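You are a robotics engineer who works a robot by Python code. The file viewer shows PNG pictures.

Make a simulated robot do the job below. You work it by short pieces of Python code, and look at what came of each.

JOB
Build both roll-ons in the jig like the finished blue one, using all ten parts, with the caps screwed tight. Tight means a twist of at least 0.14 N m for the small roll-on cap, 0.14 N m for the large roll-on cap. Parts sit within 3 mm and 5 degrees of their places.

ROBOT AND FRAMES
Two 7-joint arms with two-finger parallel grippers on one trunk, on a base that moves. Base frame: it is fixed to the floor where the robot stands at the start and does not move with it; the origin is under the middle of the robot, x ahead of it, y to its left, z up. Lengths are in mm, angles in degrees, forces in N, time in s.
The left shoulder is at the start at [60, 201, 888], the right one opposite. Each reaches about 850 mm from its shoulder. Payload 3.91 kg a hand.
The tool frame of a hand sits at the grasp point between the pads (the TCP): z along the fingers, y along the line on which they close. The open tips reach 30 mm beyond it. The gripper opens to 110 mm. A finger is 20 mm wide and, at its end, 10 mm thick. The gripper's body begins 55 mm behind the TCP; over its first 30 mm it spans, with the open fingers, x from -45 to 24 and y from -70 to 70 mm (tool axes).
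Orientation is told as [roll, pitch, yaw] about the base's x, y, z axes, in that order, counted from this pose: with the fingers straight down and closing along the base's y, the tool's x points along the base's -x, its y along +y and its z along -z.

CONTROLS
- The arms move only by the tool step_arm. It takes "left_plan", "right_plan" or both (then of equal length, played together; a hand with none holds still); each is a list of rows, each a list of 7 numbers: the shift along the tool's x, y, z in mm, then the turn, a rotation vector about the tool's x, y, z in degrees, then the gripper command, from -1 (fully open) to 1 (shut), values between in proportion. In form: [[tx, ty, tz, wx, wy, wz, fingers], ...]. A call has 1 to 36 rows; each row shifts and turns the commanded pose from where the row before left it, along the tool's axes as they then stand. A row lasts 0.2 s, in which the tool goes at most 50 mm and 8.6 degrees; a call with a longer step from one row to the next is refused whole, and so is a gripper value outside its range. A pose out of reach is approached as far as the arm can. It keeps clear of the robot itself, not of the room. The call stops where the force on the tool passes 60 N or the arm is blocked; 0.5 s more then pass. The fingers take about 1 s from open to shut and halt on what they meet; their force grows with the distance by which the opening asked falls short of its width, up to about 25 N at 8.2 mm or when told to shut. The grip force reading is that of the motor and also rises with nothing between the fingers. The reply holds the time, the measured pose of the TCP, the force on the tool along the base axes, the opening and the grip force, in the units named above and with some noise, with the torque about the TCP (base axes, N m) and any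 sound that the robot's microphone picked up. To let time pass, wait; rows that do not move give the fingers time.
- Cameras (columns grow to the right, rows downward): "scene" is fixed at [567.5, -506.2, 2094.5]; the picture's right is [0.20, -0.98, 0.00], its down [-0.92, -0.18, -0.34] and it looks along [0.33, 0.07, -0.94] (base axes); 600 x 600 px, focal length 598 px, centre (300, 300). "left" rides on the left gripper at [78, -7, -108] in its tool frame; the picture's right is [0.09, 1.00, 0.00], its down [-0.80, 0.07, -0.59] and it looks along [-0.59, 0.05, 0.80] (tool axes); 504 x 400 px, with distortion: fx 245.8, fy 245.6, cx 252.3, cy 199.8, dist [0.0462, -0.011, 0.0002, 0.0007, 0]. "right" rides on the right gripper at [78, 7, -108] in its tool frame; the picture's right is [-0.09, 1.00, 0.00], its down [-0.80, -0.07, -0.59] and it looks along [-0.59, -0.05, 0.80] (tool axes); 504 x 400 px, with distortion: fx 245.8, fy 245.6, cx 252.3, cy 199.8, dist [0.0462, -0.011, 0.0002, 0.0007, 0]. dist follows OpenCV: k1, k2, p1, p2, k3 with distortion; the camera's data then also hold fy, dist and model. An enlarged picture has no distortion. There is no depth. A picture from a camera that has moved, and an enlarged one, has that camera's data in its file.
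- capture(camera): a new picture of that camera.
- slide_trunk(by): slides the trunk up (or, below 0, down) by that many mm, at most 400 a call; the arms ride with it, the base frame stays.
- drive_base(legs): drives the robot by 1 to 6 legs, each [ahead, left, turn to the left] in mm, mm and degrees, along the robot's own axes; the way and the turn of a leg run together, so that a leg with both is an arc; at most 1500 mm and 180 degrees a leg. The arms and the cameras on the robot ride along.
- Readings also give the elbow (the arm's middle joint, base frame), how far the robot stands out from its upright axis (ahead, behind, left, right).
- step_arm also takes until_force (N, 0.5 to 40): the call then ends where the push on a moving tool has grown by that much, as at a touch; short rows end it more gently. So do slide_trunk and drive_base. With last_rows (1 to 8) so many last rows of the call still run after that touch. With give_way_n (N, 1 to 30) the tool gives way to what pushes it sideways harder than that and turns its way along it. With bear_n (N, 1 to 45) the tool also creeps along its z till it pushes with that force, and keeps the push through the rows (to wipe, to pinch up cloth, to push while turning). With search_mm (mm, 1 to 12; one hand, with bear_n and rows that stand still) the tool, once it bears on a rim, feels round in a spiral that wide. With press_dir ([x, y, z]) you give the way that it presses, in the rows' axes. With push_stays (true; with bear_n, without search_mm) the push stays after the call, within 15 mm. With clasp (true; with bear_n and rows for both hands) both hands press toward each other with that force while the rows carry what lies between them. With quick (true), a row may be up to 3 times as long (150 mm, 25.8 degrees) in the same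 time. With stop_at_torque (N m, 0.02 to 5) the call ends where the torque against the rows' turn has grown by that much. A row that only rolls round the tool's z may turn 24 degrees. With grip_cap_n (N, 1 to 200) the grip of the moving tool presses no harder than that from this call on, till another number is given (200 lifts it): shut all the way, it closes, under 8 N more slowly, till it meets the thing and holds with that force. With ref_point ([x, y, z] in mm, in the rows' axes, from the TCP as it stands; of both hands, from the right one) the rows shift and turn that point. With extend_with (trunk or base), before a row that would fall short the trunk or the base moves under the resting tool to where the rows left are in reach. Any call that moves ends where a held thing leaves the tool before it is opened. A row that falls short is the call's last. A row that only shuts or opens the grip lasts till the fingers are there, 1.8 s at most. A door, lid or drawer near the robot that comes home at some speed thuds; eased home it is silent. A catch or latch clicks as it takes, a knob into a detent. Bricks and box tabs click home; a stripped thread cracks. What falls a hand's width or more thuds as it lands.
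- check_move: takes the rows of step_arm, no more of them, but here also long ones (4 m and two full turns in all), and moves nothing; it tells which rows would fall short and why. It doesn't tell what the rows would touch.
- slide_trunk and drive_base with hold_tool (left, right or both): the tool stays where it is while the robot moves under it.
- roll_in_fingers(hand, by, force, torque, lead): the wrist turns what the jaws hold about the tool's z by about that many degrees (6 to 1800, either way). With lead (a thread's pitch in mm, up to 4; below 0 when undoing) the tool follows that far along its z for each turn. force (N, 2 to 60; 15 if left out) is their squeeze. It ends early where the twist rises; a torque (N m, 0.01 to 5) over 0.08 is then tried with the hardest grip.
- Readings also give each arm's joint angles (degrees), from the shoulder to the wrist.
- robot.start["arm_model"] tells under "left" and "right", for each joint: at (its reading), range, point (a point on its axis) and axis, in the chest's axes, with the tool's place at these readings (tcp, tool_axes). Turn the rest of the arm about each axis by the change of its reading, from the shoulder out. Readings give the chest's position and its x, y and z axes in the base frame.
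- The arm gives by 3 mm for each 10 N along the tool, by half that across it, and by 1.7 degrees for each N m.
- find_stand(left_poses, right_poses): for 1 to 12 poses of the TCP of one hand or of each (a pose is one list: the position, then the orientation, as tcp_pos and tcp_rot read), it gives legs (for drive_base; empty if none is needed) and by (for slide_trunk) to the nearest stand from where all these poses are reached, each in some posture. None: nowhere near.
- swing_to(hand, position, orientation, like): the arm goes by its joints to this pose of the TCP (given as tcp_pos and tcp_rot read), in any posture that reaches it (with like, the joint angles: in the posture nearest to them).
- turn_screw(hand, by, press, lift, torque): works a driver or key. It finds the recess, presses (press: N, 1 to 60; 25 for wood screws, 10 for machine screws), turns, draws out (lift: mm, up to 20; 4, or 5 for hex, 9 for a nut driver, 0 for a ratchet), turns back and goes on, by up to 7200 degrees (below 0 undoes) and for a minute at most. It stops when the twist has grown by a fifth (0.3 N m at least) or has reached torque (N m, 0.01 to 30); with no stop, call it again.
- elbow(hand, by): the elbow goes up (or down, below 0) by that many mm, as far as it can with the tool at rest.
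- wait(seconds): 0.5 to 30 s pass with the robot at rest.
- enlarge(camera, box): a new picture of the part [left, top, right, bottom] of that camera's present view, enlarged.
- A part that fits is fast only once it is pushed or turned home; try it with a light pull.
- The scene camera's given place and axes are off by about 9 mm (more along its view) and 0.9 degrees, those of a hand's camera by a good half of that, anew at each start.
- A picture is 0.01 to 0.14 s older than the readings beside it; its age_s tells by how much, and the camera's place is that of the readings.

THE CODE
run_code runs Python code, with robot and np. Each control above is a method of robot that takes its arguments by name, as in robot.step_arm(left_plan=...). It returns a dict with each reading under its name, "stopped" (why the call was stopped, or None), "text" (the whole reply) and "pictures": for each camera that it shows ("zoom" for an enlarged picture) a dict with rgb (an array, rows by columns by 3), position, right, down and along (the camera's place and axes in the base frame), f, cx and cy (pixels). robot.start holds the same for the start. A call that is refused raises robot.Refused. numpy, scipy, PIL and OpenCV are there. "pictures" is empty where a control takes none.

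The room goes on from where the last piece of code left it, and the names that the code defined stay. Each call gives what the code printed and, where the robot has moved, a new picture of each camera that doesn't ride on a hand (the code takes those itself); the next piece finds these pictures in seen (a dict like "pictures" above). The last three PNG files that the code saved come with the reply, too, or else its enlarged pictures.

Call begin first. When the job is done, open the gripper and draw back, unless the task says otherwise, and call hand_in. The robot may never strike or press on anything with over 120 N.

Request:
begin()

```text
The code runs in /workdir/runs/start0.
time: 0.0
left_tcp_pos: [442.8, 48.2, 1115.5]
left_tcp_rot: [0.0, 0.0, 0.0]
left_contact_force: [0.0, -0.7, 0.4]
left_moment: [-0.01, -0.01, 0.0]
left_grip_width: 110.1
left_grip_force: 0.1
left_joint angles: [-38.7, 31.3, -2.7, 46.7, -16.0, 113.4, 31.3]
left_elbow: [193.0, 199.1, 1195.9]
right_tcp_pos: [332.4, -334.4, 1069.8]
right_tcp_rot: [-0.1, 0.0, 0.0]
right_contact_force: [-0.2, -0.7, 0.5]
right_moment: [0.01, -0.02, -0.01]
right_grip_width: 109.8
right_grip_force: 0.0
right_joint angles: [-9.5, -5.3, -6.7, 81.7, -21.3, 103.6, -2.2]
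right_elbow: [30.4, -321.7, 1203.7]
trunk travel left (down, up): [-332.0, 258.0]
robot x, y, heading: [2.8, -2.5, -0.2]
stands out: [495.0, 287.0, 298.0, 404.0]
chest position: [1.4, 0.3, 888.2]
chest axes: [[1.0, 0.0, -0.0013], [0.0, 1.0, 0.0007], [0.0013, -0.0007, 1.0]]
at 0 s; pictures: scene
```

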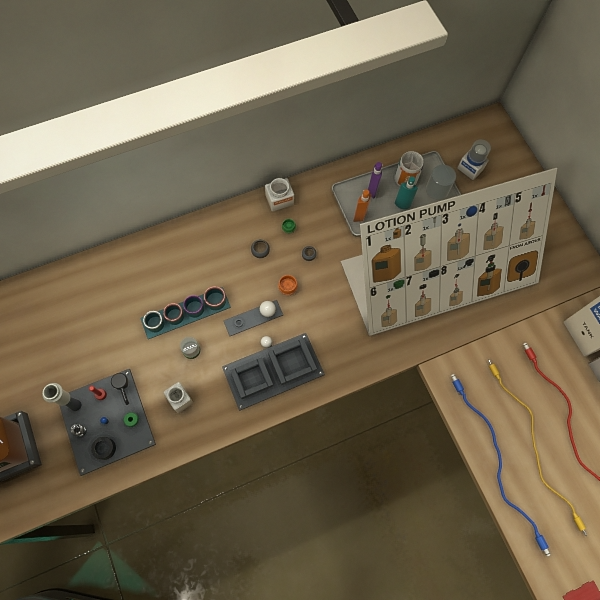

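```python
import json
print({k:(v if k not in('pictures','arm_model') else None) for k,v in robot.start.items()})
print({k:v for k,v in robot.start['pictures']['scene'].items() if k!='rgb'})
from PIL import Image
def sv(p,name): Image.fromarray(np.asarray(p['rgb']).astype(np.uint8)).save(name)
for n,b in [('a',[130,160,350,380]),('b',[130,300,340,430]),('c',[0,340,180,520])]:
    r=robot.enlarge(camera='scene',box=b); sv(r['pictures']['zoom'],n+'.png'); print(r['pictures']['zoom']['rgb'].shape)
```

```text
{'stopped': None, 'text': 'time: 0.0\nleft_tcp_pos: [442.8, 48.2, 1115.5]\nleft_tcp_rot: [0.0, 0.0, 0.0]\nleft_contact_force: [0.0, -0.7, 0.4]\nleft_moment: [-0.01, -0.01, 0.0]\nleft_grip_width: 110.1\nleft_grip_force: 0.1\nleft_joint angles: [-38.7, 31.3, -2.7, 46.7, -16.0, 113.4, 31.3]\nleft_elbow: [193.0, 199.1, 1195.9]\nright_tcp_pos: [332.4, -334.4, 1069.8]\nright_tcp_rot: [-0.1, 0.0, 0.0]\nright_contact_force: [-0.2, -0.7, 0.5]\nright_moment: [0.01, -0.02, -0.01]\nright_grip_width: 109.8\nright_grip_force: 0.0\nright_joint angles: [-9.5, -5.3, -6.7, 81.7, -21.3, 103.6, -2.2]\nright_elbow: [30.4, -321.7, 1203.7]\ntrunk travel left (down, up): [-332.0, 258.0]\nrobot x, y, heading: [2.8, -2.5, -0.2]\nstands out: [495.0, 287.0, 298.0, 404.0]\nchest position: [1.4, 0.3, 888.2]\nchest axes: [[1.0, 0.0, -0.0013], [0.0, 1.0, 0.0007], [0.0013, -0.0007, 1.0]]', 'time': 0.0, 'left_tcp_pos': [442.8, 48.2, 1115.5], 'left_tcp_rot': [0.0, 0.0, 0.0], 'left_contact_force': [0.0, -0.7, 0.4], 'left_moment': [-0.01, -0.01, 0.0], 'left_grip_width': 110.1, 'left_grip_force': 0.1, 'left_joint angles': [-38.7, 31.3, -2.7, 46.7, -16.0, 113.4, 31.3], 'left_elbow': [193.0, 199.1, 1195.9], 'right_tcp_pos': [332.4, -334.4, 1069.8], 'right_tcp_rot': [-0.1, 0.0, 0.0], 'right_contact_force': [-0.2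, -0.7, 0.5], 'right_moment': [0.01, -0.02, -0.01], 'right_grip_width': 109.8, 'right_grip_force': 0.0, 'right_joint angles': [-9.5, -5.3, -6.7, 81.7, -21.3, 103.6, -2.2], 'right_elbow': [30.4, -321.7, 1203.7], 'trunk travel left (down, up)': [-332.0, 258.0], 'robot x, y, heading': [2.8, -2.5, -0.2], 'stands out': [495.0, 287.0, 298.0, 404.0], 'chest position': [1.4, 0.3, 888.2], 'chest axes': [[1.0, 0.0, -0.0013], [0.0, 1.0, 0.0007], [0.0013, -0.0007, 1.0]], 'pictures': None, 'arm_model': None}
{'position': array([ 567.5, -506.2, 2094.5]), 'right': array([ 0.1953, -0.9807,  0.    ]), 'down': array([-0.9233, -0.1839, -0.3371]), 'along': array([ 0.3307,  0.0658, -0.9415]), 'f': 598.5, 'cx': 300.0, 'cy': 300.0, 'age_s': 0.025}
(600, 600, 3)
(600, 600, 3)
(600, 600, 3)
at 0 s; pictures: a.png, b.png, c.png
```

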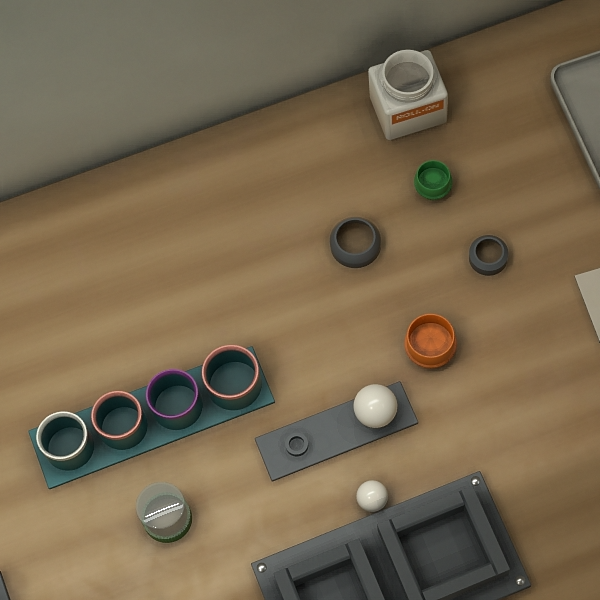

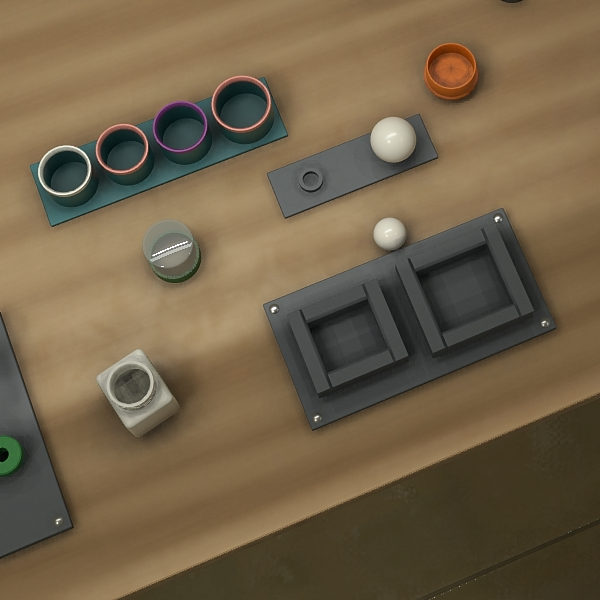

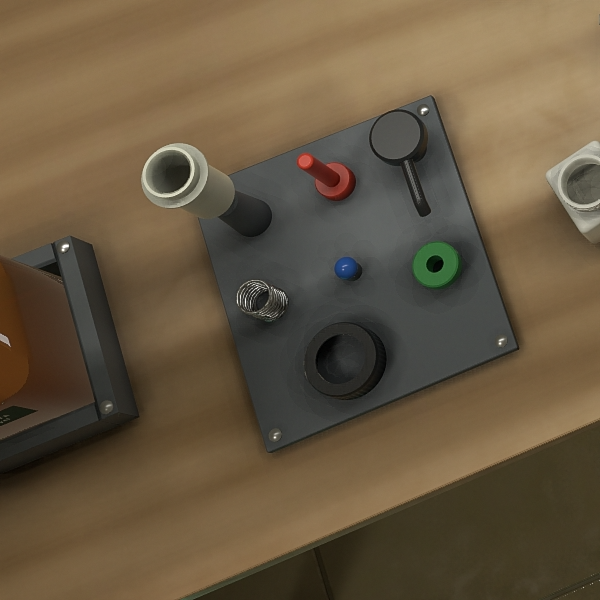

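```python
for n,b in [('a',[430,120,530,220]),('b',[340,160,560,380]),('c',[130,270,240,380])]:
    r=robot.enlarge(camera='scene',box=b); sv(r['pictures']['zoom'],n+'.png'); print(r['pictures']['zoom']['rgb'].shape)
print(robot.start['arm_model'])
```

```text
(600, 600, 3)
(600, 600, 3)
(600, 600, 3)
{'left': {'at': [-38.71, 31.29, -2.68, 46.66, -16.02, 113.37, 31.35], 'range': [[-129.0, 129.0], [-84.0, 118.0], [-147.0, 147.0], [2.0, 152.0], [-164.0, 164.0], [-115.0, 115.0], [-172.0, 172.0]], 'point': [[59.0, 146.7, -151.0], [58.8, 202.0, 0.2], [99.8, 200.9, 92.9], [195.4, 198.2, 309.3], [273.6, 150.5, 349.1], [439.8, 49.3, 433.7], [439.9, 49.2, 363.7]], 'axis': [[-0.0013, 0.3436, 0.9391], [0.6258, 0.7328, -0.2672], [-0.404, 0.0114, -0.9147], [0.5939, 0.7638, -0.2528], [-0.7833, 0.4772, -0.3985], [0.5201, 0.8541, 0.0004], [-0.0018, 0.0007, 1.0]], 'slides': [False, False, False, False, False, False, False], 'tcp': [440.1, 49.2, 228.7], 'tool_axes': [[-1.0, -0.0001, -0.0018], [-0.0001, 1.0, -0.0007], [0.0018, -0.0007, -1.0]]}, 'right': {'at': [-9.54, -5.31, -6.68, 81.72, -21.26, 103.64, -2.16], 'range': [[-129.0, 129.0], [-84.0, 118.0], [-147.0, 147.0], [2.0, 152.0], [-164.0, 164.0], [-115.0, 115.0], [-172.0, 172.0]], 'point': [[59.0, -145.7, -150.8], [58.8, -200.8, 0.4], [49.4, -236.8, 94.8], [27.6, -320.8, 314.9], [124.5, -324.5, 338.6], [330.4, -332.2, 388.9], [330.6, -332.3, 318.9]], 'axis': [[0.0013, 0.3422, -0.9396], [-0.1662, 0.9266, 0.3373], [-0.0924, -0.3552, 0.9302], [-0.0509, 0.9347, 0.3518], [0.9707, -0.0365, 0.2374], [0.0377, 0.9993, -0.0005], [0.0016, -0.0005, -1.0]], 'slides': [False, False, False, False, False, False, False], 'tcp': [330.8, -332.3, 183.9], 'tool_axes': [[-1.0, 0.0, -0.0016], [0.0, 1.0, -0.0005], [0.0016, -0.0005, -1.0]]}}
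at 0 s; pictures: a.png, b.png, c.png
```

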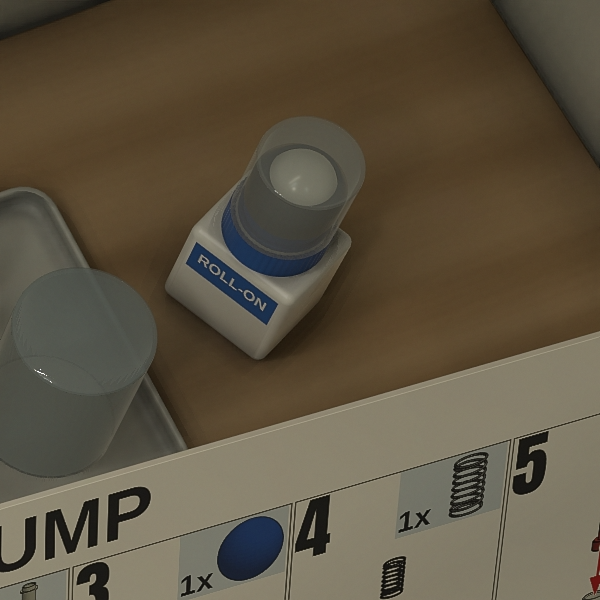

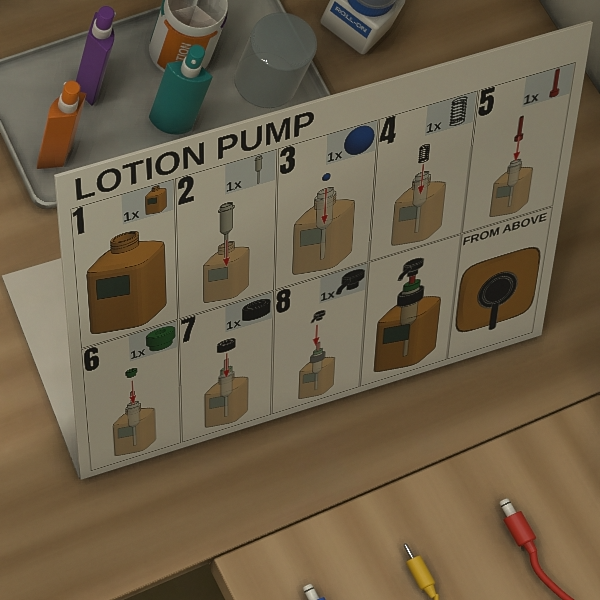

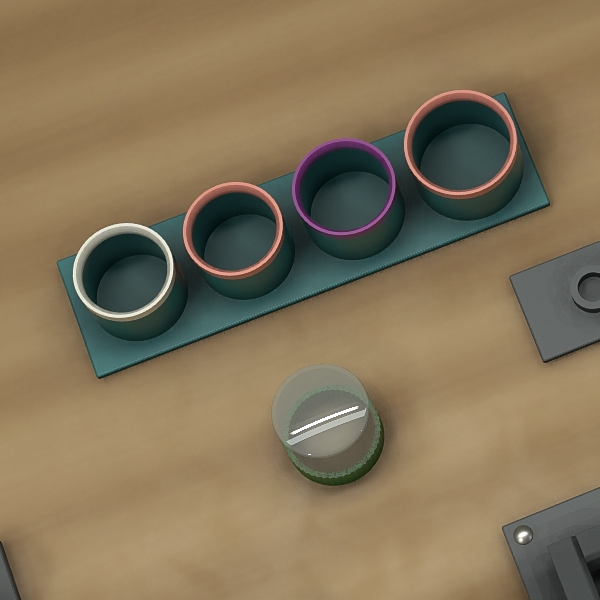

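```python
r=robot.enlarge(camera='scene',box=[380,130,480,230]); sv(r['pictures']['zoom'],'a.png')
pl=robot.capture(camera='left')['pictures']['left']; sv(pl,'b.png')
pr=robot.capture(camera='right')['pictures']['right']; sv(pr,'c.png')
print({k:v for k,v in pl.items() if k!='rgb'})
print({k:v for k,v in pr.items() if k!='rgb'})
```

```text
{'position': array([ 365.8,   40.4, 1223.3]), 'right': array([-8.830e-02,  9.961e-01,  7.000e-04]), 'down': array([0.8017, 0.0707, 0.5936]), 'along': array([ 0.5912,  0.0529, -0.8048]), 'f': 245.8, 'cx': 252.3, 'cy': 199.8, 'fy': 245.6, 'dist': array([ 0.0462, -0.011 ,  0.0002,  0.0007,  0.    ]), 'model': 'radial', 'age_s': 0.025}
{'position': array([ 255.5, -327. , 1179. ]), 'right': array([ 8.590e-02,  9.963e-01, -2.000e-04]), 'down': array([ 0.8009, -0.069 ,  0.5948]), 'along': array([ 0.5926, -0.0513, -0.8039]), 'f': 245.8, 'cx': 252.3, 'cy': 199.8, 'fy': 245.6, 'dist': array([ 0.0462, -0.011 ,  0.0002,  0.0007,  0.    ]), 'model': 'radial', 'age_s': 0.035}
at 0 s; pictures: a.png, b.png, c.png
```

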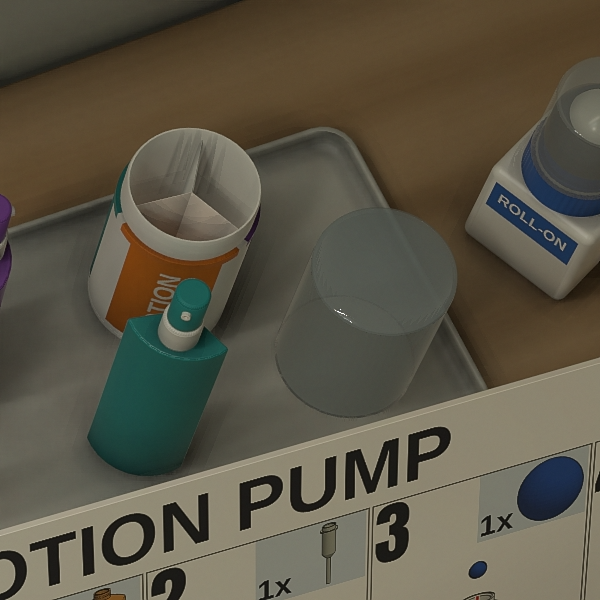

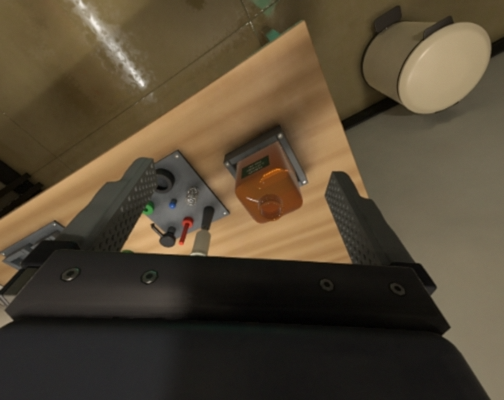

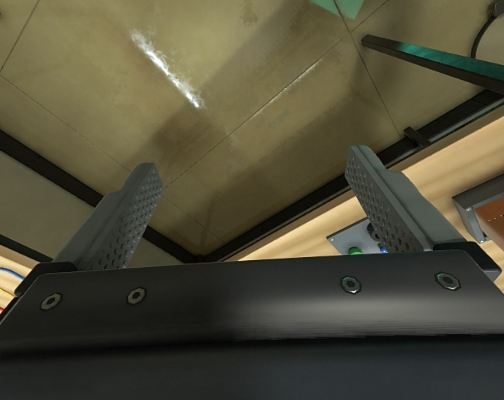

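```python
import cv2
from scipy.spatial.transform import Rotation as Rot
np.set_printoptions(precision=2,suppress=True,linewidth=150)
def ray(p,u,v):
    fx=p['f']; fy=p.get('fy',fx)
    if p.get('dist') is not None and np.any(np.asarray(p['dist'])!=0):
        K=np.array([[fx,0,p['cx']],[0,fy,p['cy']],[0,0,1.]])
        x,y=cv2.undistortPoints(np.array([[[u,v]]],float),K,np.asarray(p['dist'],float))[0,0]
    else: x,y=(u-p['cx'])/fx,(v-p['cy'])/fy
    d=np.asarray(p['along'])+x*np.asarray(p['right'])+y*np.asarray(p['down'])
    return np.asarray(p['position'],float),d/np.linalg.norm(d)
def onz(p,u,v,z):
    o,d=ray(p,u,v); return o+d*(z-o[2])/d[2]
def proj(p,X):
    X=np.atleast_2d(X)-np.asarray(p['position'])
    c=np.stack([X@p['right'],X@p['down'],X@p['along']],1)
    fx=p['f']; fy=p.get('fy',fx)
    K=np.array([[fx,0,p['cx']],[0,fy,p['cy']],[0,0,1.]])
    d=np.asarray(p['dist'],float) if p.get('dist') is not None else np.zeros(5)
    return cv2.projectPoints(c.astype(float),np.zeros(3),np.zeros(3),K,d)[0][:,0]
def tri(obs):
    A=np.zeros((3,3));b=np.zeros(3);R=[]
    for p,u,v in obs:
        o,d=ray(p,u,v);M=np.eye(3)-np.outer(d,d);A+=M;b+=M@o;R.append((o,M))
    X=np.linalg.solve(A,b);return X,[float(np.linalg.norm(M@(X-o))) for o,M in R]
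S0=robot.start['pictures']['scene']
print(tri([(S0,(276*.3),340+436*.3),(pl,177,156)]))
print(tri([(S0,(347*.3),340+268*.3),(pl,173,203)]))
r=robot.enlarge(camera='left',box=[120,130,260,270]); z=r['pictures']['zoom']; sv(z,'a.png'); print({k:v for k,v in z.items() if k!='rgb'}, z['rgb'].shape)
```

```text
(array([561.51, -65.72, 852.4 ]), [2.1147590351918706, 2.1147590351918972])
(array([663.47, -80.13, 852.7 ]), [5.447628270416678, 5.44762827041674])
{'position': array([ 365.8,   40.4, 1223.3]), 'right': array([-0.09,  1.  ,  0.  ]), 'down': array([0.8 , 0.07, 0.59]), 'along': array([ 0.59,  0.05, -0.8 ]), 'f': 696.4, 'cx': 426.5, 'cy': 197.1, 'age_s': 0.025} (396, 504, 3)
at 0 s; pictures: a.png
```

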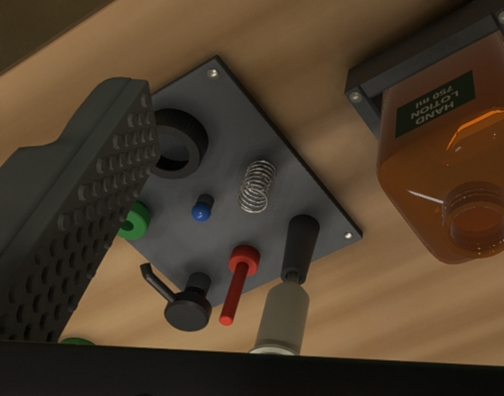

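```python
pts=dict(jigA=(224,365),jigB=(307,334),jigC=(325,375),jigD=(240,409),bigbottle=(279,200),smallbottle=(178,400),greencup=(289,227),orangecup=(288,286),ringL=(260,250),ringS=(309,254),ballL=(267,311),ballS=(266,342),greencap=(191,351),sample=(474,168),edge1=(0,543),edge2=(418,366),edge3=(600,287),corner=(500,102),back=(0,280),side=(535,600),cardL=(371,335),cardR=(539,283),cardB=(341,262))
for k,(u,v) in pts.items(): print(k,onz(S0,u,v,850))
```

```text
jigA [ 829.13 -289.44  850.  ]
jigB [ 930.92 -449.35  850.  ]
jigC [ 849.81 -503.94  850.  ]
jigD [ 744.91 -344.11  850.  ]
bigbottle [1239.7  -322.11  850.  ]
smallbottle [ 737.89 -213.13  850.  ]
greencup [1175.29 -359.34  850.  ]
orangecup [1031.89 -386.54  850.  ]
ringL [1105.42 -306.3   850.  ]
ringS [1117.45 -417.6   850.  ]
ballL [ 965.35 -353.22  850.  ]
ballS [ 896.06 -366.16  850.  ]
greencap [ 845.14 -212.8   850.  ]
sample [1415.84 -762.74  850.  ]
edge1 [403.54  50.88 850.  ]
edge2 [ 907.52 -694.19  850.  ]
edge3 [ 1165.19 -1068.1    850.  ]
corner [1619.23 -807.71  850.  ]
back [920.23 247.7  850.  ]
side [ 505.39 -967.31  850.  ]
cardL [ 955.75 -585.56  850.  ]
cardR [1148.29 -934.33  850.  ]
cardB [1112.18 -492.28  850.  ]
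at 0 s; pictures: none, as the robot has not moved
```

```python
R0=np.diag([-1.,1,-1])
TH=34.0
def Rz(a): return Rot.from_euler('z',a,degrees=True).as_matrix()
def W(b): return Rz(TH)@np.asarray(b,float)      # bench frame -> base
def B(w): return Rz(-TH)@np.asarray(w,float)
def RofE(e): return Rot.from_euler('xyz',e,degrees=True).as_matrix()@R0
def EofR(R): return Rot.from_matrix(R@R0).as_euler('xyz',degrees=True)
last=robot.start
def upd(r):
    global last
    if 'left_tcp_pos' in r or 'right_tcp_pos' in r: last={**last,**r}
    return r
for k,(u,v) in pts.items(): print(k,B(onz(S0,u,v,850)))
for z in (1400,1500,1600,1700): print(z,B(onz(S0,0,190,z)),B(onz(S0,447,42,z)))
r=upd(robot.slide_trunk(by=150)); print(r['text'])
r=upd(robot.drive_base(legs=[[-40,-60,34.2],[0,-620,0]])); print(r['text']); print(list(r.keys()))
```

```text
jigA [ 525.52 -703.6   850.  ]
jigB [ 520.5  -893.09  850.  ]
jigC [ 422.72 -892.99  850.  ]
jigD [ 425.14 -701.83  850.  ]
bigbottle [ 847.64 -960.27  850.  ]
smallbottle [ 492.56 -589.32  850.  ]
greencup [ 773.42 -955.11  850.  ]
orangecup [ 639.32 -897.49  850.  ]
ringL [ 745.16 -872.08  850.  ]
ringS [ 692.89 -971.07  850.  ]
ballL [ 602.79 -832.65  850.  ]
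ballS [ 538.12 -804.63  850.  ]
greencap [ 581.66 -649.02  850.  ]
sample [  747.27 -1424.07   850.  ]
edge1 [ 363.   -183.48  850.  ]
edge2 [  364.18 -1082.98   850.  ]
edge3 [  368.71 -1537.06   850.  ]
corner [  890.74 -1575.08   850.  ]
back [ 901.42 -309.23  850.  ]
side [ -121.93 -1084.55   850.  ]
cardL [  464.91 -1019.9    850.  ]
cardR [  429.5  -1416.71   850.  ]
cardB [  646.76 -1030.04   850.  ]
1400 [ 711.93 -527.73 1400.  ] [  702.35 -1185.13  1400.  ]
1500 [ 636.41 -557.86 1500.  ] [  628.21 -1120.6   1500.  ]
1600 [ 560.88 -587.99 1600.  ] [  554.06 -1056.08  1600.  ]
1700 [ 485.36 -618.13 1700.  ] [ 479.92 -991.55 1700.  ]
time: 2.4
left_tcp_pos: [442.8, 47.5, 1265.5]
left_tcp_rot: [0.1, 0.1, 0.0]
left_contact_force: [-0.9, -0.3, 0.6]
left_moment: [-0.02, 0.02, -0.02]
left_grip_width: 110.1
left_grip_force: 0.1
left_joint angles: [-38.7, 31.5, -2.7, 46.1, -16.0, 113.8, 31.3]
left_elbow: [197.0, 198.1, 1346.8]
right_tcp_pos: [333.7, -335.1, 1220.4]
right_tcp_rot: [0.0, 0.0, 0.0]
right_contact_force: [0.1, 0.1, 0.2]
right_moment: [-0.01, -0.02, -0.01]
right_grip_width: 109.8
right_grip_force: 0.2
right_joint angles: [-9.9, -5.2, -7.0, 81.4, -21.3, 103.9, -2.1]
right_elbow: [28.8, -320.9, 1352.1]
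trunk travel left (down, up): [-482.0, 108.0]
robot x, y, heading: [2.8, -2.5, -0.2]
stands out: [496.0, 287.0, 298.0, 404.0]
chest position: [2.8, -0.8, 1036.0]
chest axes: [[1.0, 0.0, -0.0014], [0.0, 1.0, 0.0007], [0.0014, -0.0007, 1.0]]
time: 7.6
left_tcp_pos: [676.9, -302.7, 1265.1]
left_tcp_rot: [0.0, 0.2, 34.3]
left_contact_force: [-0.9, 0.7, -0.1]
left_moment: [-0.02, -0.01, 0.01]
left_grip_width: 110.1
left_grip_force: 0.0
left_joint angles: [-38.7, 31.4, -2.8, 46.1, -16.0, 113.9, 31.2]
left_elbow: [394.2, -321.0, 1344.4]
right_tcp_pos: [800.6, -680.2, 1221.6]
right_tcp_rot: [0.0, 0.1, 34.3]
right_contact_force: [-0.3, 0.4, -0.4]
right_moment: [-0.01, 0.0, -0.01]
right_grip_width: 109.8
right_grip_force: 0.1
right_joint angles: [-10.0, -5.2, -6.8, 81.3, -21.3, 104.1, -2.0]
right_elbow: [544.2, -840.0, 1349.4]
trunk travel left (down, up): [-481.0, 109.0]
robot x, y, heading: [339.5, -590.9, 34.0]
stands out: [495.0, 287.0, 298.0, 403.0]
chest position: [338.4, -592.1, 1036.7]
chest axes: [[0.8267, 0.5626, -0.0013], [-0.5626, 0.8267, 0.0001], [0.0012, 0.0006, 1.0]]
['stopped', 'text', 'time', 'left_tcp_pos', 'left_tcp_rot', 'left_contact_force', 'left_moment', 'left_grip_width', 'left_grip_force', 'left_joint angles', 'left_elbow', 'right_tcp_pos', 'right_tcp_rot', 'right_contact_force', 'right_moment', 'right_grip_width', 'right_grip_force', 'right_joint angles', 'right_elbow', 'trunk travel left (down, up)', 'robot x, y, heading', 'stands out', 'chest position', 'chest axes', 'pictures']
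at 8 s; pictures: scene
```

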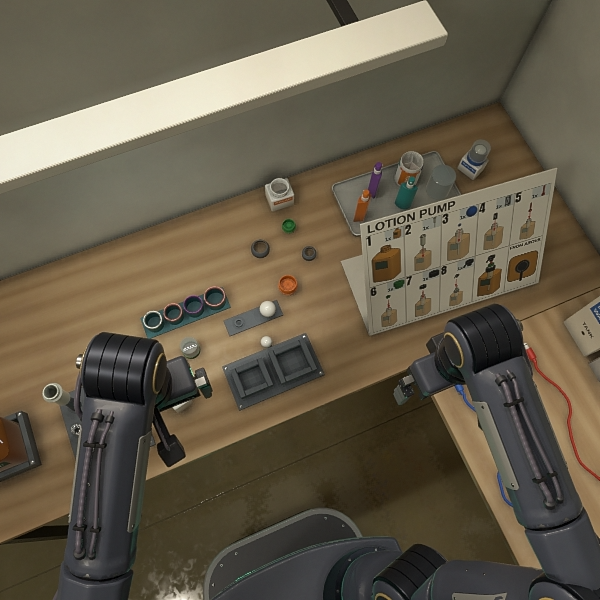

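```python
G={'left':-1.0,'right':-1.0}
def gw(w): return float(np.clip(1-2*w/110.,-1,1))   # grip command for opening w
def pose(h): return np.array(last[h+'_tcp_pos'],float),RofE(last[h+'_tcp_rot'])
def RB(e): return Rz(TH)@RofE(e)
def poseB(h):
    p,R=pose(h); return B(p),EofR(Rz(-TH)@R)
def rows_to(p,R,p1,R1,g,vs=40,ws=8,nmin=1):
    dr=Rot.from_matrix(R.T@R1).as_rotvec(degrees=True)
    n=int(max(nmin,np.ceil(np.linalg.norm(p1-p)/vs),np.ceil(np.linalg.norm(dr)/ws)))
    rows=[];Rc=R.copy();dR=Rot.from_rotvec(dr/n,degrees=True).as_matrix()
    for i in range(n):
        rows.append([*map(float,Rc.T@((p1-p)/n)),*map(float,dr/n),float(g)]);Rc=Rc@dR
    return rows
def st(h,r=None):
    p,e=poseB(h)
    print(h,'B',p,e,'F',B(last[h+'_contact_force']),'M',B(last[h+'_moment']),'w',last[h+'_grip_width'],'gf',last[h+'_grip_force'],'q',last[h+'_joint angles'], ('STOP: '+str(r['stopped'])) if r is not None and r['stopped'] else '')
    if r is not None:
        ex=[l for l in r['text'].split('\n') if not l.startswith(('time','left_','right_','trunk travel','robot x','stands out','chest '))]
        if ex: print('   >>',ex)
def step(h,rows,**kw):
    r=None
    for i in range(0,len(rows),36):
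        r=upd(robot.step_arm(**{h+'_plan':rows[i:i+36]},**kw))
        if r['stopped']: break
    return r
def go(h,pb=None,e=None,g=None,vs=40,ws=8,q=False,settle=0,**kw):
    p,R=pose(h)
    p1=p if pb is None else W(pb)
    R1=R if e is None else (RB(e) if np.ndim(e)==1 else Rz(TH)@e)
    if g is not None: G[h]=g
    rows=rows_to(p,R,p1,R1,G[h],vs,ws)+[[0,0,0,0,0,0,G[h]]]*settle
    r=step(h,rows,**kw)
    if not q or r['stopped']: st(h,r)
    return r
def chk(h,pb,e):
    p,R=pose(h); R1=RB(e) if np.ndim(e)==1 else Rz(TH)@e
    rows=rows_to(p,R,W(pb),R1,G[h],80,16)
    print(robot.check_move(**{h+'_plan':rows})['text'])
def cap(h,name=None):
    p=robot.capture(camera=h)['pictures'][h]
    if name: sv(p,name)
    return p
def zoom(c,box,name=None):
    p=robot.enlarge(camera=c,box=[int(b) for b in box])['pictures']['zoom']
    if name: sv(p,name)
    return p
st('left');st('right')
chk('right',[380,-950,1200],[0,-35,0])
chk('left',[400,-600,1200],[0,-35,0])
```

```text
left B [ 391.91 -629.47 1265.1 ] [0.  0.2 0.3] F [-0.35  1.08 -0.1 ] M [-0.02  0.    0.01] w 110.1 gf 0.0 q [-38.7, 31.4, -2.8, 46.1, -16.0, 113.9, 31.2] 
right B [  283.36 -1011.6   1221.6 ] [0.  0.1 0.3] F [-0.03  0.5  -0.4 ] M [-0.01  0.01 -0.01] w 109.8 gf 0.1 q [-10.0, -5.2, -6.8, 81.3, -21.3, 104.1, -2.0] 
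every row is in reach
every row is in reach
at 8 s; pictures: scene
```

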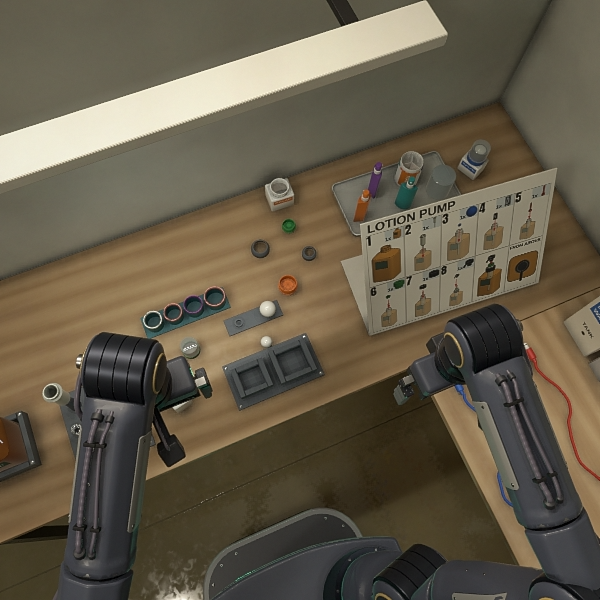

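```python
go('right',[380,-950,1200],[0,-25,0])
go('left',[420,-600,1300],[0,-75,0])
def flip(p,name,s=2):
    im=Image.fromarray(np.asarray(p['rgb']).astype(np.uint8)).rotate(180); im.resize((im.width*s,im.height*s),Image.BICUBIC).save(name)
pr=cap('right'); pl=cap('left'); flip(pr,'a.png'); flip(pl,'b.png')
```

```text
right B [ 380.74 -950.75 1200.9 ] [  0.1 -25.    0.1] F [ 0.05 -0.28  0.2 ] M [ 0.    0.   -0.05] w 109.8 gf 0.0 q [-13.3, -4.2, -2.2, 91.3, -24.2, 71.7, 10.0] 
   >> ["right joints allow a turn about the tool's z of: [160.0, -180.0]"]
left B [ 419.03 -599.27 1302.2 ] [ -0.1 -75.    0.5] F [ 0.06  0.44 -0.2 ] M [-0.   -0.02 -0.01] w 110.1 gf 0.0 q [-51.5, 0.9, -4.7, 104.1, -84.1, 50.2, 77.4] 
   >> ["left joints allow a turn about the tool's z of: [250.0, -90.0]"]
at 13 s; pictures: scene, a.png, b.png
```

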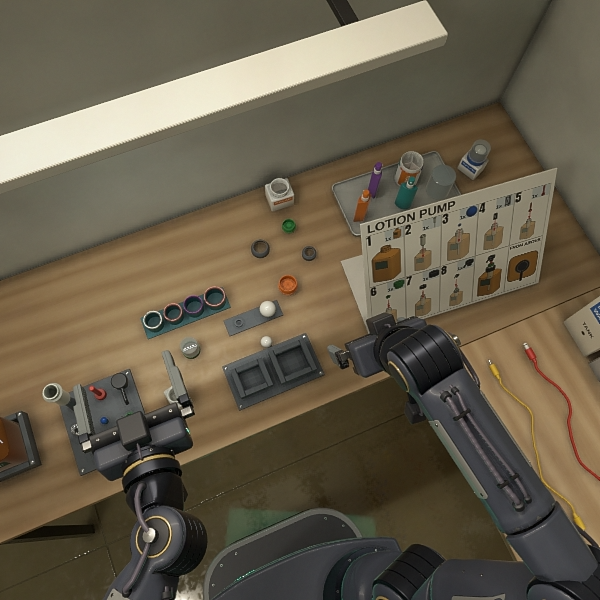

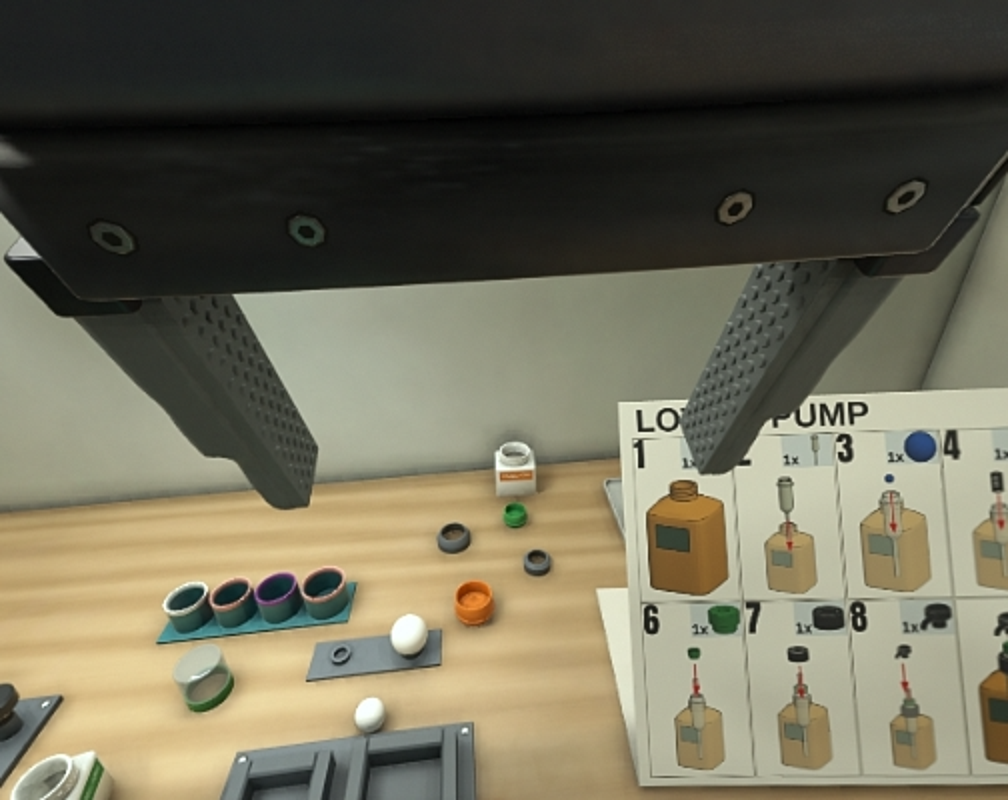

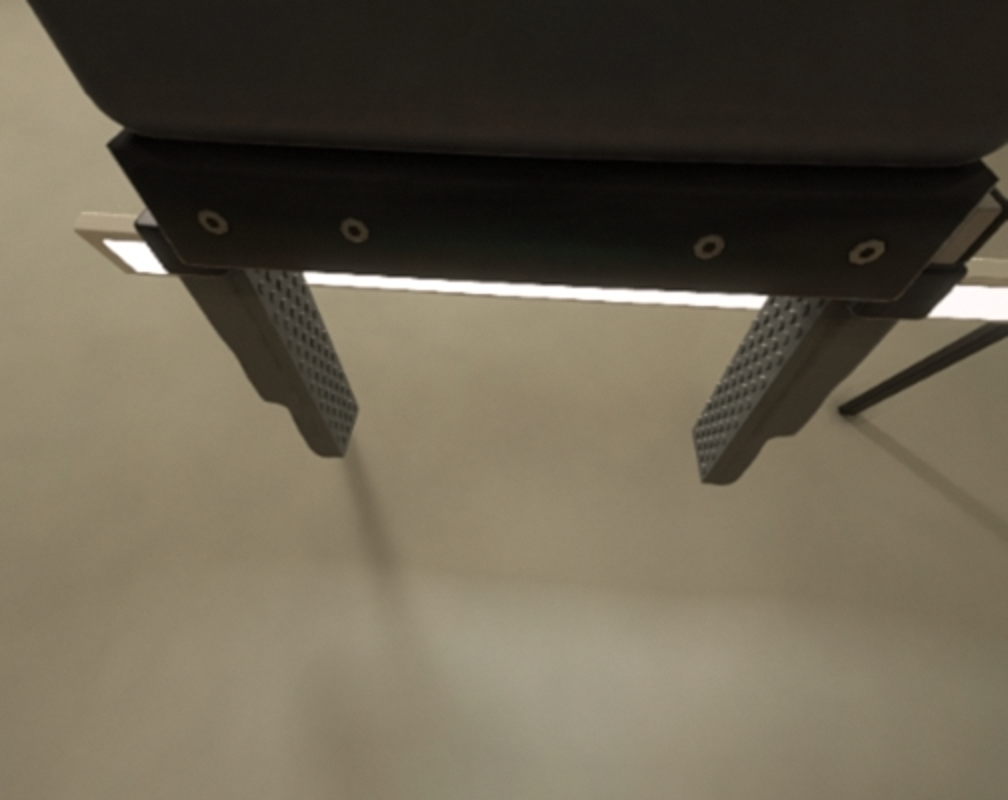

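```python
print(B(onz(pl,252,253,1450)),B(onz(pl,252,253,1500)))
print('card top',[B(x) if i==0 else x for i,x in enumerate(tri([(S0,360,223),(pr,504-618/2,400-402/2)]))])
go('left',[330,-480,1200],[0,-10,0])
chk('right',[580,-930,1160],[0,-20,-75])
go('right',[580,-930,1160],[0,-20,-75])
pr=cap('right'); flip(pr,'a.png')
```

```text
[ 587.16 -583.28 1450.  ] [ 662.19 -577.08 1500.  ]
card top [array([  630.36, -1056.9 ,  1056.15]), [8.002982934825475, 8.002982934825237]]
left B [ 330.68 -479.36 1199.1 ] [ -0.2 -10.1  -0.4] F [-0.39  0.14  0.2 ] M [0.03 0.02 0.02] w 110.1 gf 0.0 q [-40.4, -0.1, -16.4, 89.3, -22.1, 89.1, 21.6] 
   >> ["left joints allow a turn about the tool's z of: [190.0, -150.0]"]
every row is in reach
right B [ 579.64 -927.86 1158.8 ] [  0.1 -20.1 -75.1] F [-0.39 -0.58  0.3 ] M [-0.02  0.01 -0.02] w 109.8 gf 0.1 q [-15.3, 50.6, -10.2, 25.6, -32.9, 102.5, 75.4] 
   >> ["right joints allow a turn about the tool's z of: [100.0, -250.0]"]
at 18 s; pictures: scene, a.png
```

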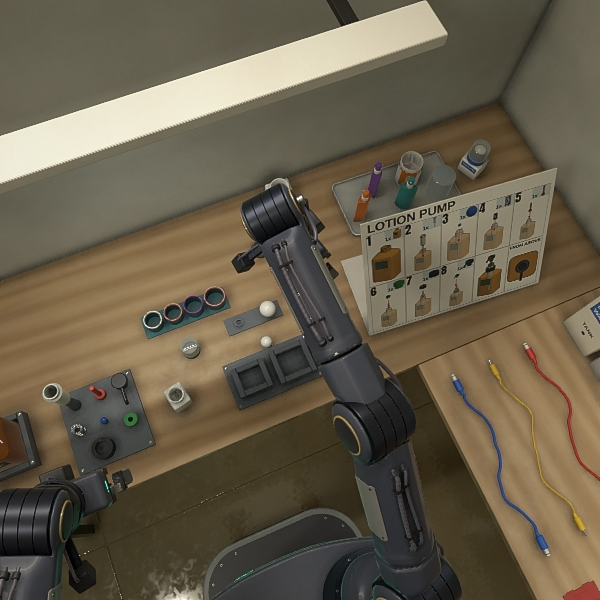

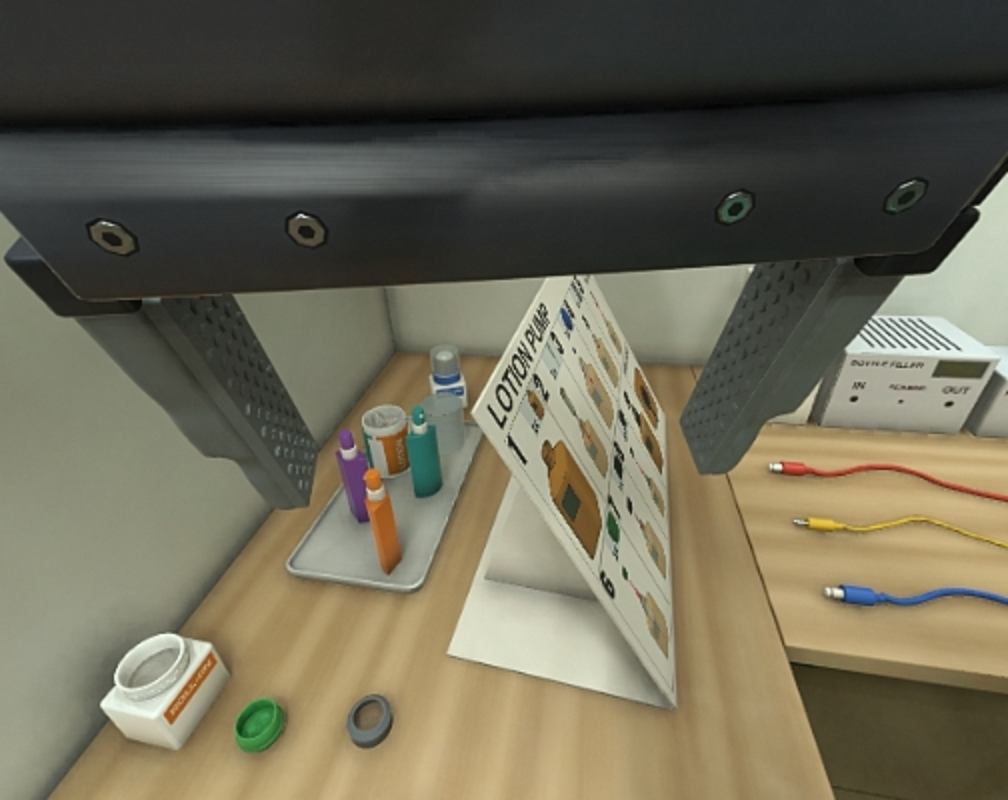

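```python
z=zoom('right',[240,150,330,240]); flip(z,'a.png')
go('left',[450,-330,1220],[0,-15,15])
pl=cap('left'); flip(pl,'b.png')
```

```text
left B [ 453.21 -330.06 1220.9 ] [  0.3 -14.8  14.7] F [-0.28 -0.05  0.2 ] M [ 0.01 -0.03  0.  ] w 110.1 gf 0.1 q [-21.5, 17.0, -30.4, 59.9, -12.9, 87.5, 4.1] 
   >> ["left joints allow a turn about the tool's z of: [180.0, -200.0]"]
at 20 s; pictures: scene, a.png, b.png
```

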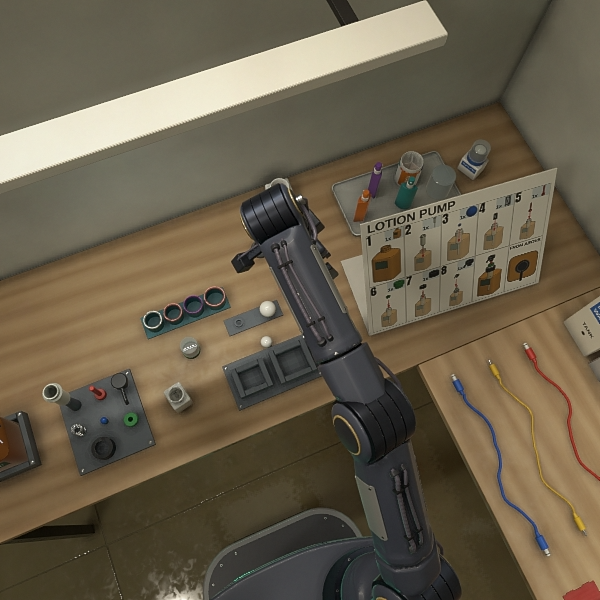

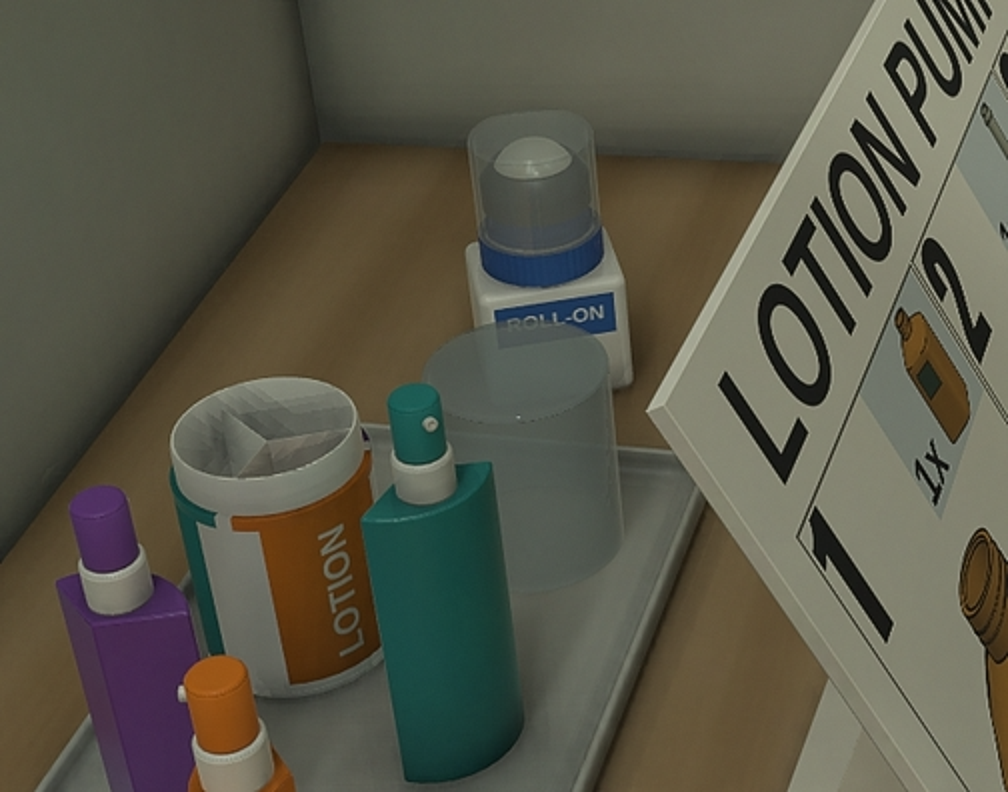

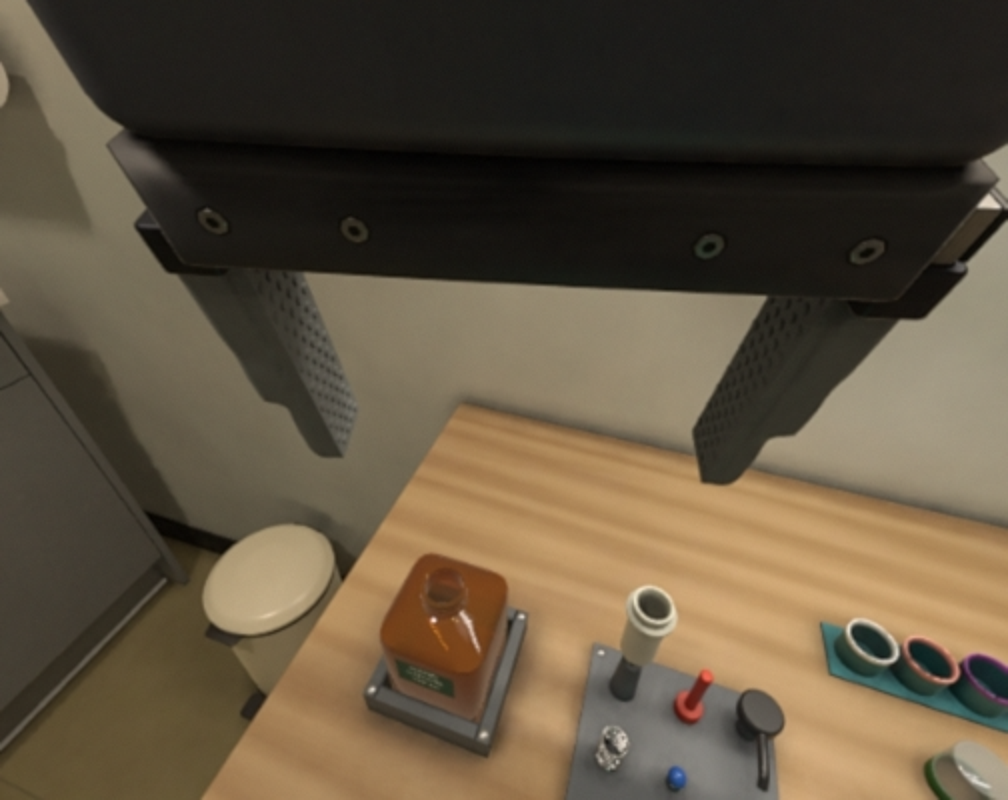

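```python
S=seen['scene']
print('robot',B([*last['robot x, y, heading'][:2],0]))
for z in (0,200,300,400): print(z,B(onz(S,280,518,z)),B(onz(S,205,585,z)),B(onz(S,360,530,z)))
for z in (600,800,1000,1100): print(z,B(onz(S,300,545,z)))
go('left',[250,-430,1150],[0,0,0])
chk('right',[720,-1000,1170],[0,-30,-75])
print(robot.find_stand(right_poses=[[*W([848,-960,900]),0,0,TH]])['text'])
print(robot.find_stand(right_poses=[[*W([848,-960,900]),0,-30,TH]])['text'])
```

```text
robot [ -48.94 -679.5     0.  ]
0 [ 202.38 -672.11    0.  ] [ 109.18 -377.27    0.  ] [  67.22 -899.33    0.  ]
200 [ 200.95 -678.31  200.  ] [ 116.65 -411.62  200.  ] [  78.69 -883.83  200.  ]
300 [ 200.24 -681.41  300.  ] [ 120.38 -428.8   300.  ] [  84.43 -876.08  300.  ]
400 [ 199.52 -684.5   400.  ] [ 124.12 -445.97  400.  ] [  90.17 -868.33  400.  ]
600 [ 125.83 -711.3   600.  ]
800 [ 134.07 -714.74  800.  ]
1000 [ 142.32 -718.18 1000.  ]
1100 [ 146.44 -719.9  1100.  ]
left B [ 248.26 -431.49 1149.2 ] [ 0.3 -0.5  0.3] F [-0.05  0.28 -0.1 ] M [-0.02 -0.01  0.02] w 110.1 gf 0.1 q [-36.8, -11.9, -16.8, 104.4, -22.7, 93.6, 20.4] 
   >> ["left joints allow a turn about the tool's z of: [220.0, -160.0]"]
right hand would fall short: row 1, 2 (row 1: joint 4 at its end (1 is at the shoulder); short by 56.0 mm and 3.0 degrees; no clear posture reaches the last pose from here; it does with the base 200.0 mm ahead and 0.0 to the left; with extend_with the robot looks for a place from which the rows are in reach)
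legs: [[375.0, 0.0, 0.0]]
by: 100.0
legs: [[225.0, 0.0, 0.0]]
by: 100.0
at 22 s; pictures: scene
```

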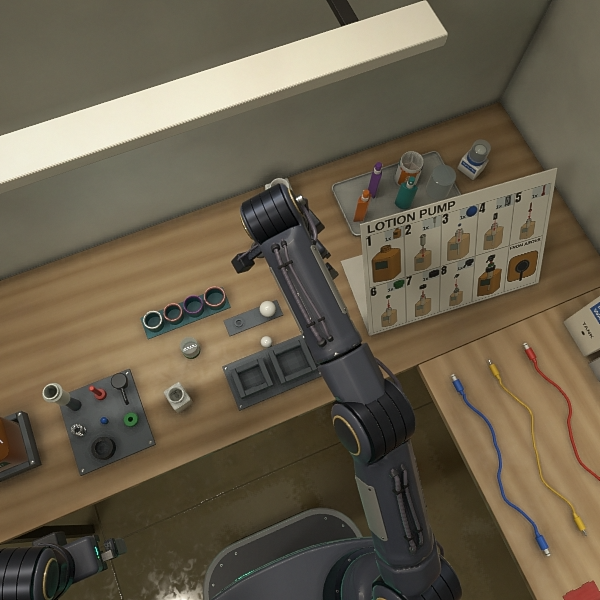

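```python
go('left',[200,-430,1150],[0,0,0])
go('right',[570,-930,1100],[0,-25,-85])
r=upd(robot.drive_base(legs=[[150,0,0]])); st('right',r); print(B([*last['robot x, y, heading'][:2],0]),last['robot x, y, heading'])
pr=cap('right'); flip(pr,'a.png')
```

```text
left B [ 199.53 -430.95 1149.5 ] [-0.6  0.4  0.1] F [ 0.92  0.11 -0.3 ] M [ 0.01 -0.03  0.01] w 110.1 gf 0.1 q [-39.5, -19.8, -14.3, 109.8, -22.4, 98.3, 24.7] 
   >> ["left joints allow a turn about the tool's z of: [220.0, -160.0]"]
right B [ 568.83 -932.27 1100.  ] [ -0.1 -25.3 -85.1] F [ 0.22 -0.75  1.  ] M [-0.01  0.01  0.01] w 109.8 gf 0.2 q [-17.3, 48.1, -13.9, 43.4, -34.8, 93.1, 91.7] 
   >> ["right joints allow a turn about the tool's z of: [90.0, -270.0]"]
right B [ 718.89 -930.83 1099.6 ] [ -0.1 -25.2 -84.9] F [ 0.22 -0.03 -0.6 ] M [-0.01  0.01  0.01] w 109.8 gf 0.1 q [-17.3, 48.1, -13.8, 43.4, -34.8, 93.1, 91.6] 
[  98.5  -674.25    0.  ] [458.7, -503.9, 34.4]
at 25 s; pictures: scene, a.png
```

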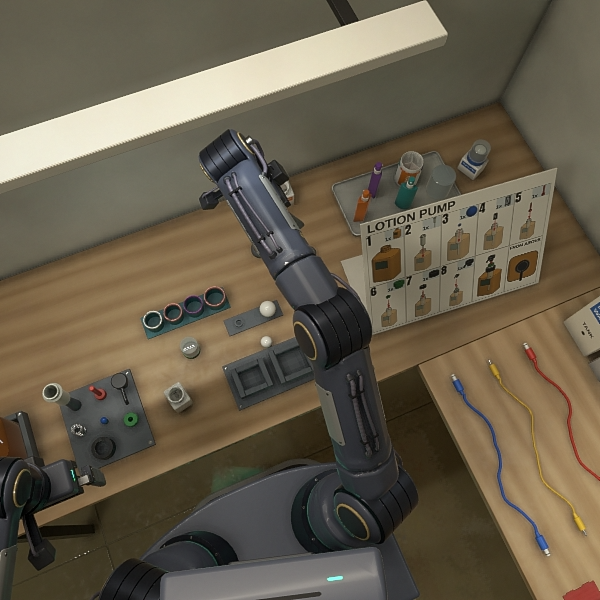

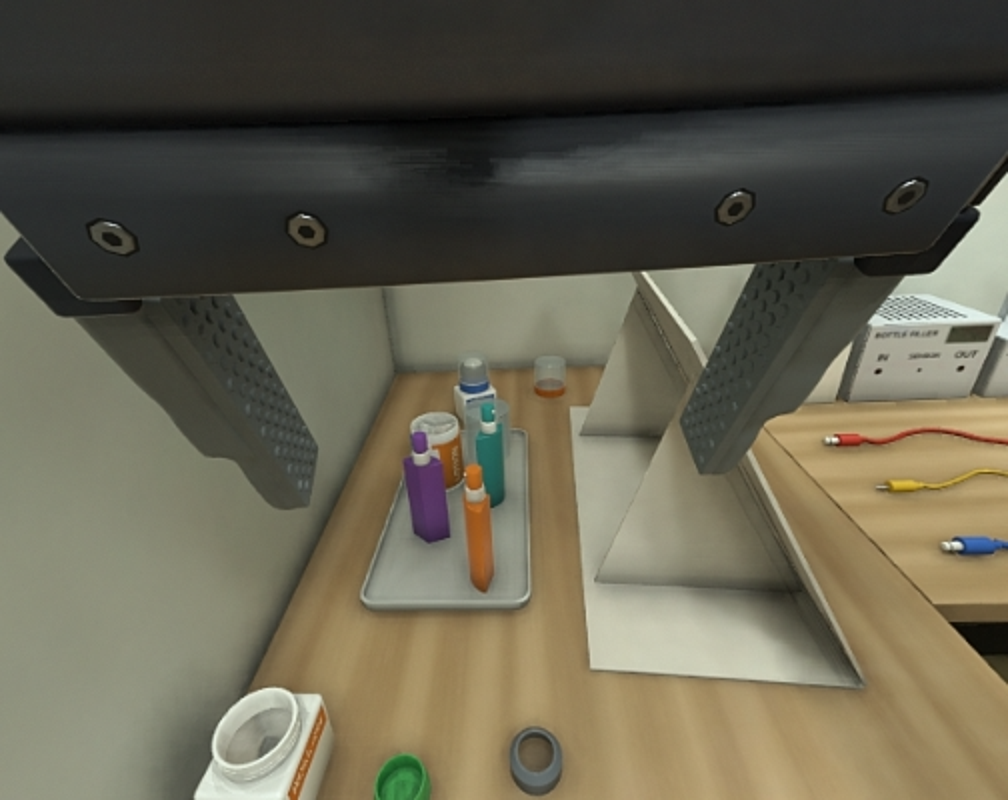

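```python
PR1=pr
z=zoom('right',[180,170,290,260]); flip(z,'a.png'); Z1=z
def fl(p,u,v,s=2):
    H,Wd=p['rgb'].shape[:2]
    return p,Wd-0.5-(u+0.5)/s+0.0,H-0.5-(v+0.5)/s
def F(p,u,v,z,s=2): return B(onz(*fl(p,u,v,s),z))
print('cap',F(pr,550,392,850),'card base',F(pr,591,668,852),F(pr,863,686,852),F(pr,571,407,852),'corner',F(pr,395,372,850))
X,e=tri([(S0,556,169),fl(pr,636,273)]);print('card top right',B(X),e)
X,e=tri([(S0,360,223),fl(pr,690,342)]);print('card top left',B(X),e)
X,e=tri([(S0,371,335),fl(pr,863,686)]);print('card bottom left',B(X),e)
X,e=tri([(S0,341,262),fl(pr,591,668)]);print('card back left',B(X),e)
X,e=tri([(S0,500,102),fl(pr,395,372)]);print('corner',B(X),e)
```

```text
cap [  668.03 -1410.26   850.  ] card base [  671.7  -1018.32   852.  ] [  507.58 -1007.09   852.  ] [  644.87 -1363.79   852.  ] corner [  896.19 -1489.03   850.  ]
card top right [  577.42 -1470.98  1010.67] [29.806707025654777, 29.80670702565543]
card top left [  627.77 -1046.22  1067.02] [1.2102500819794308, 1.2102500819798918]
card bottom left [  476.   -1032.56   805.78] [2.763138704723229, 2.7631387047234477]
card back left [  663.87 -1042.14   810.31] [3.4029410602796997, 3.4029410602792534]
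corner [  928.   -1616.82   789.26] [2.5564551794857096, 2.5564551794855124]
at 25 s; pictures: a.png
```

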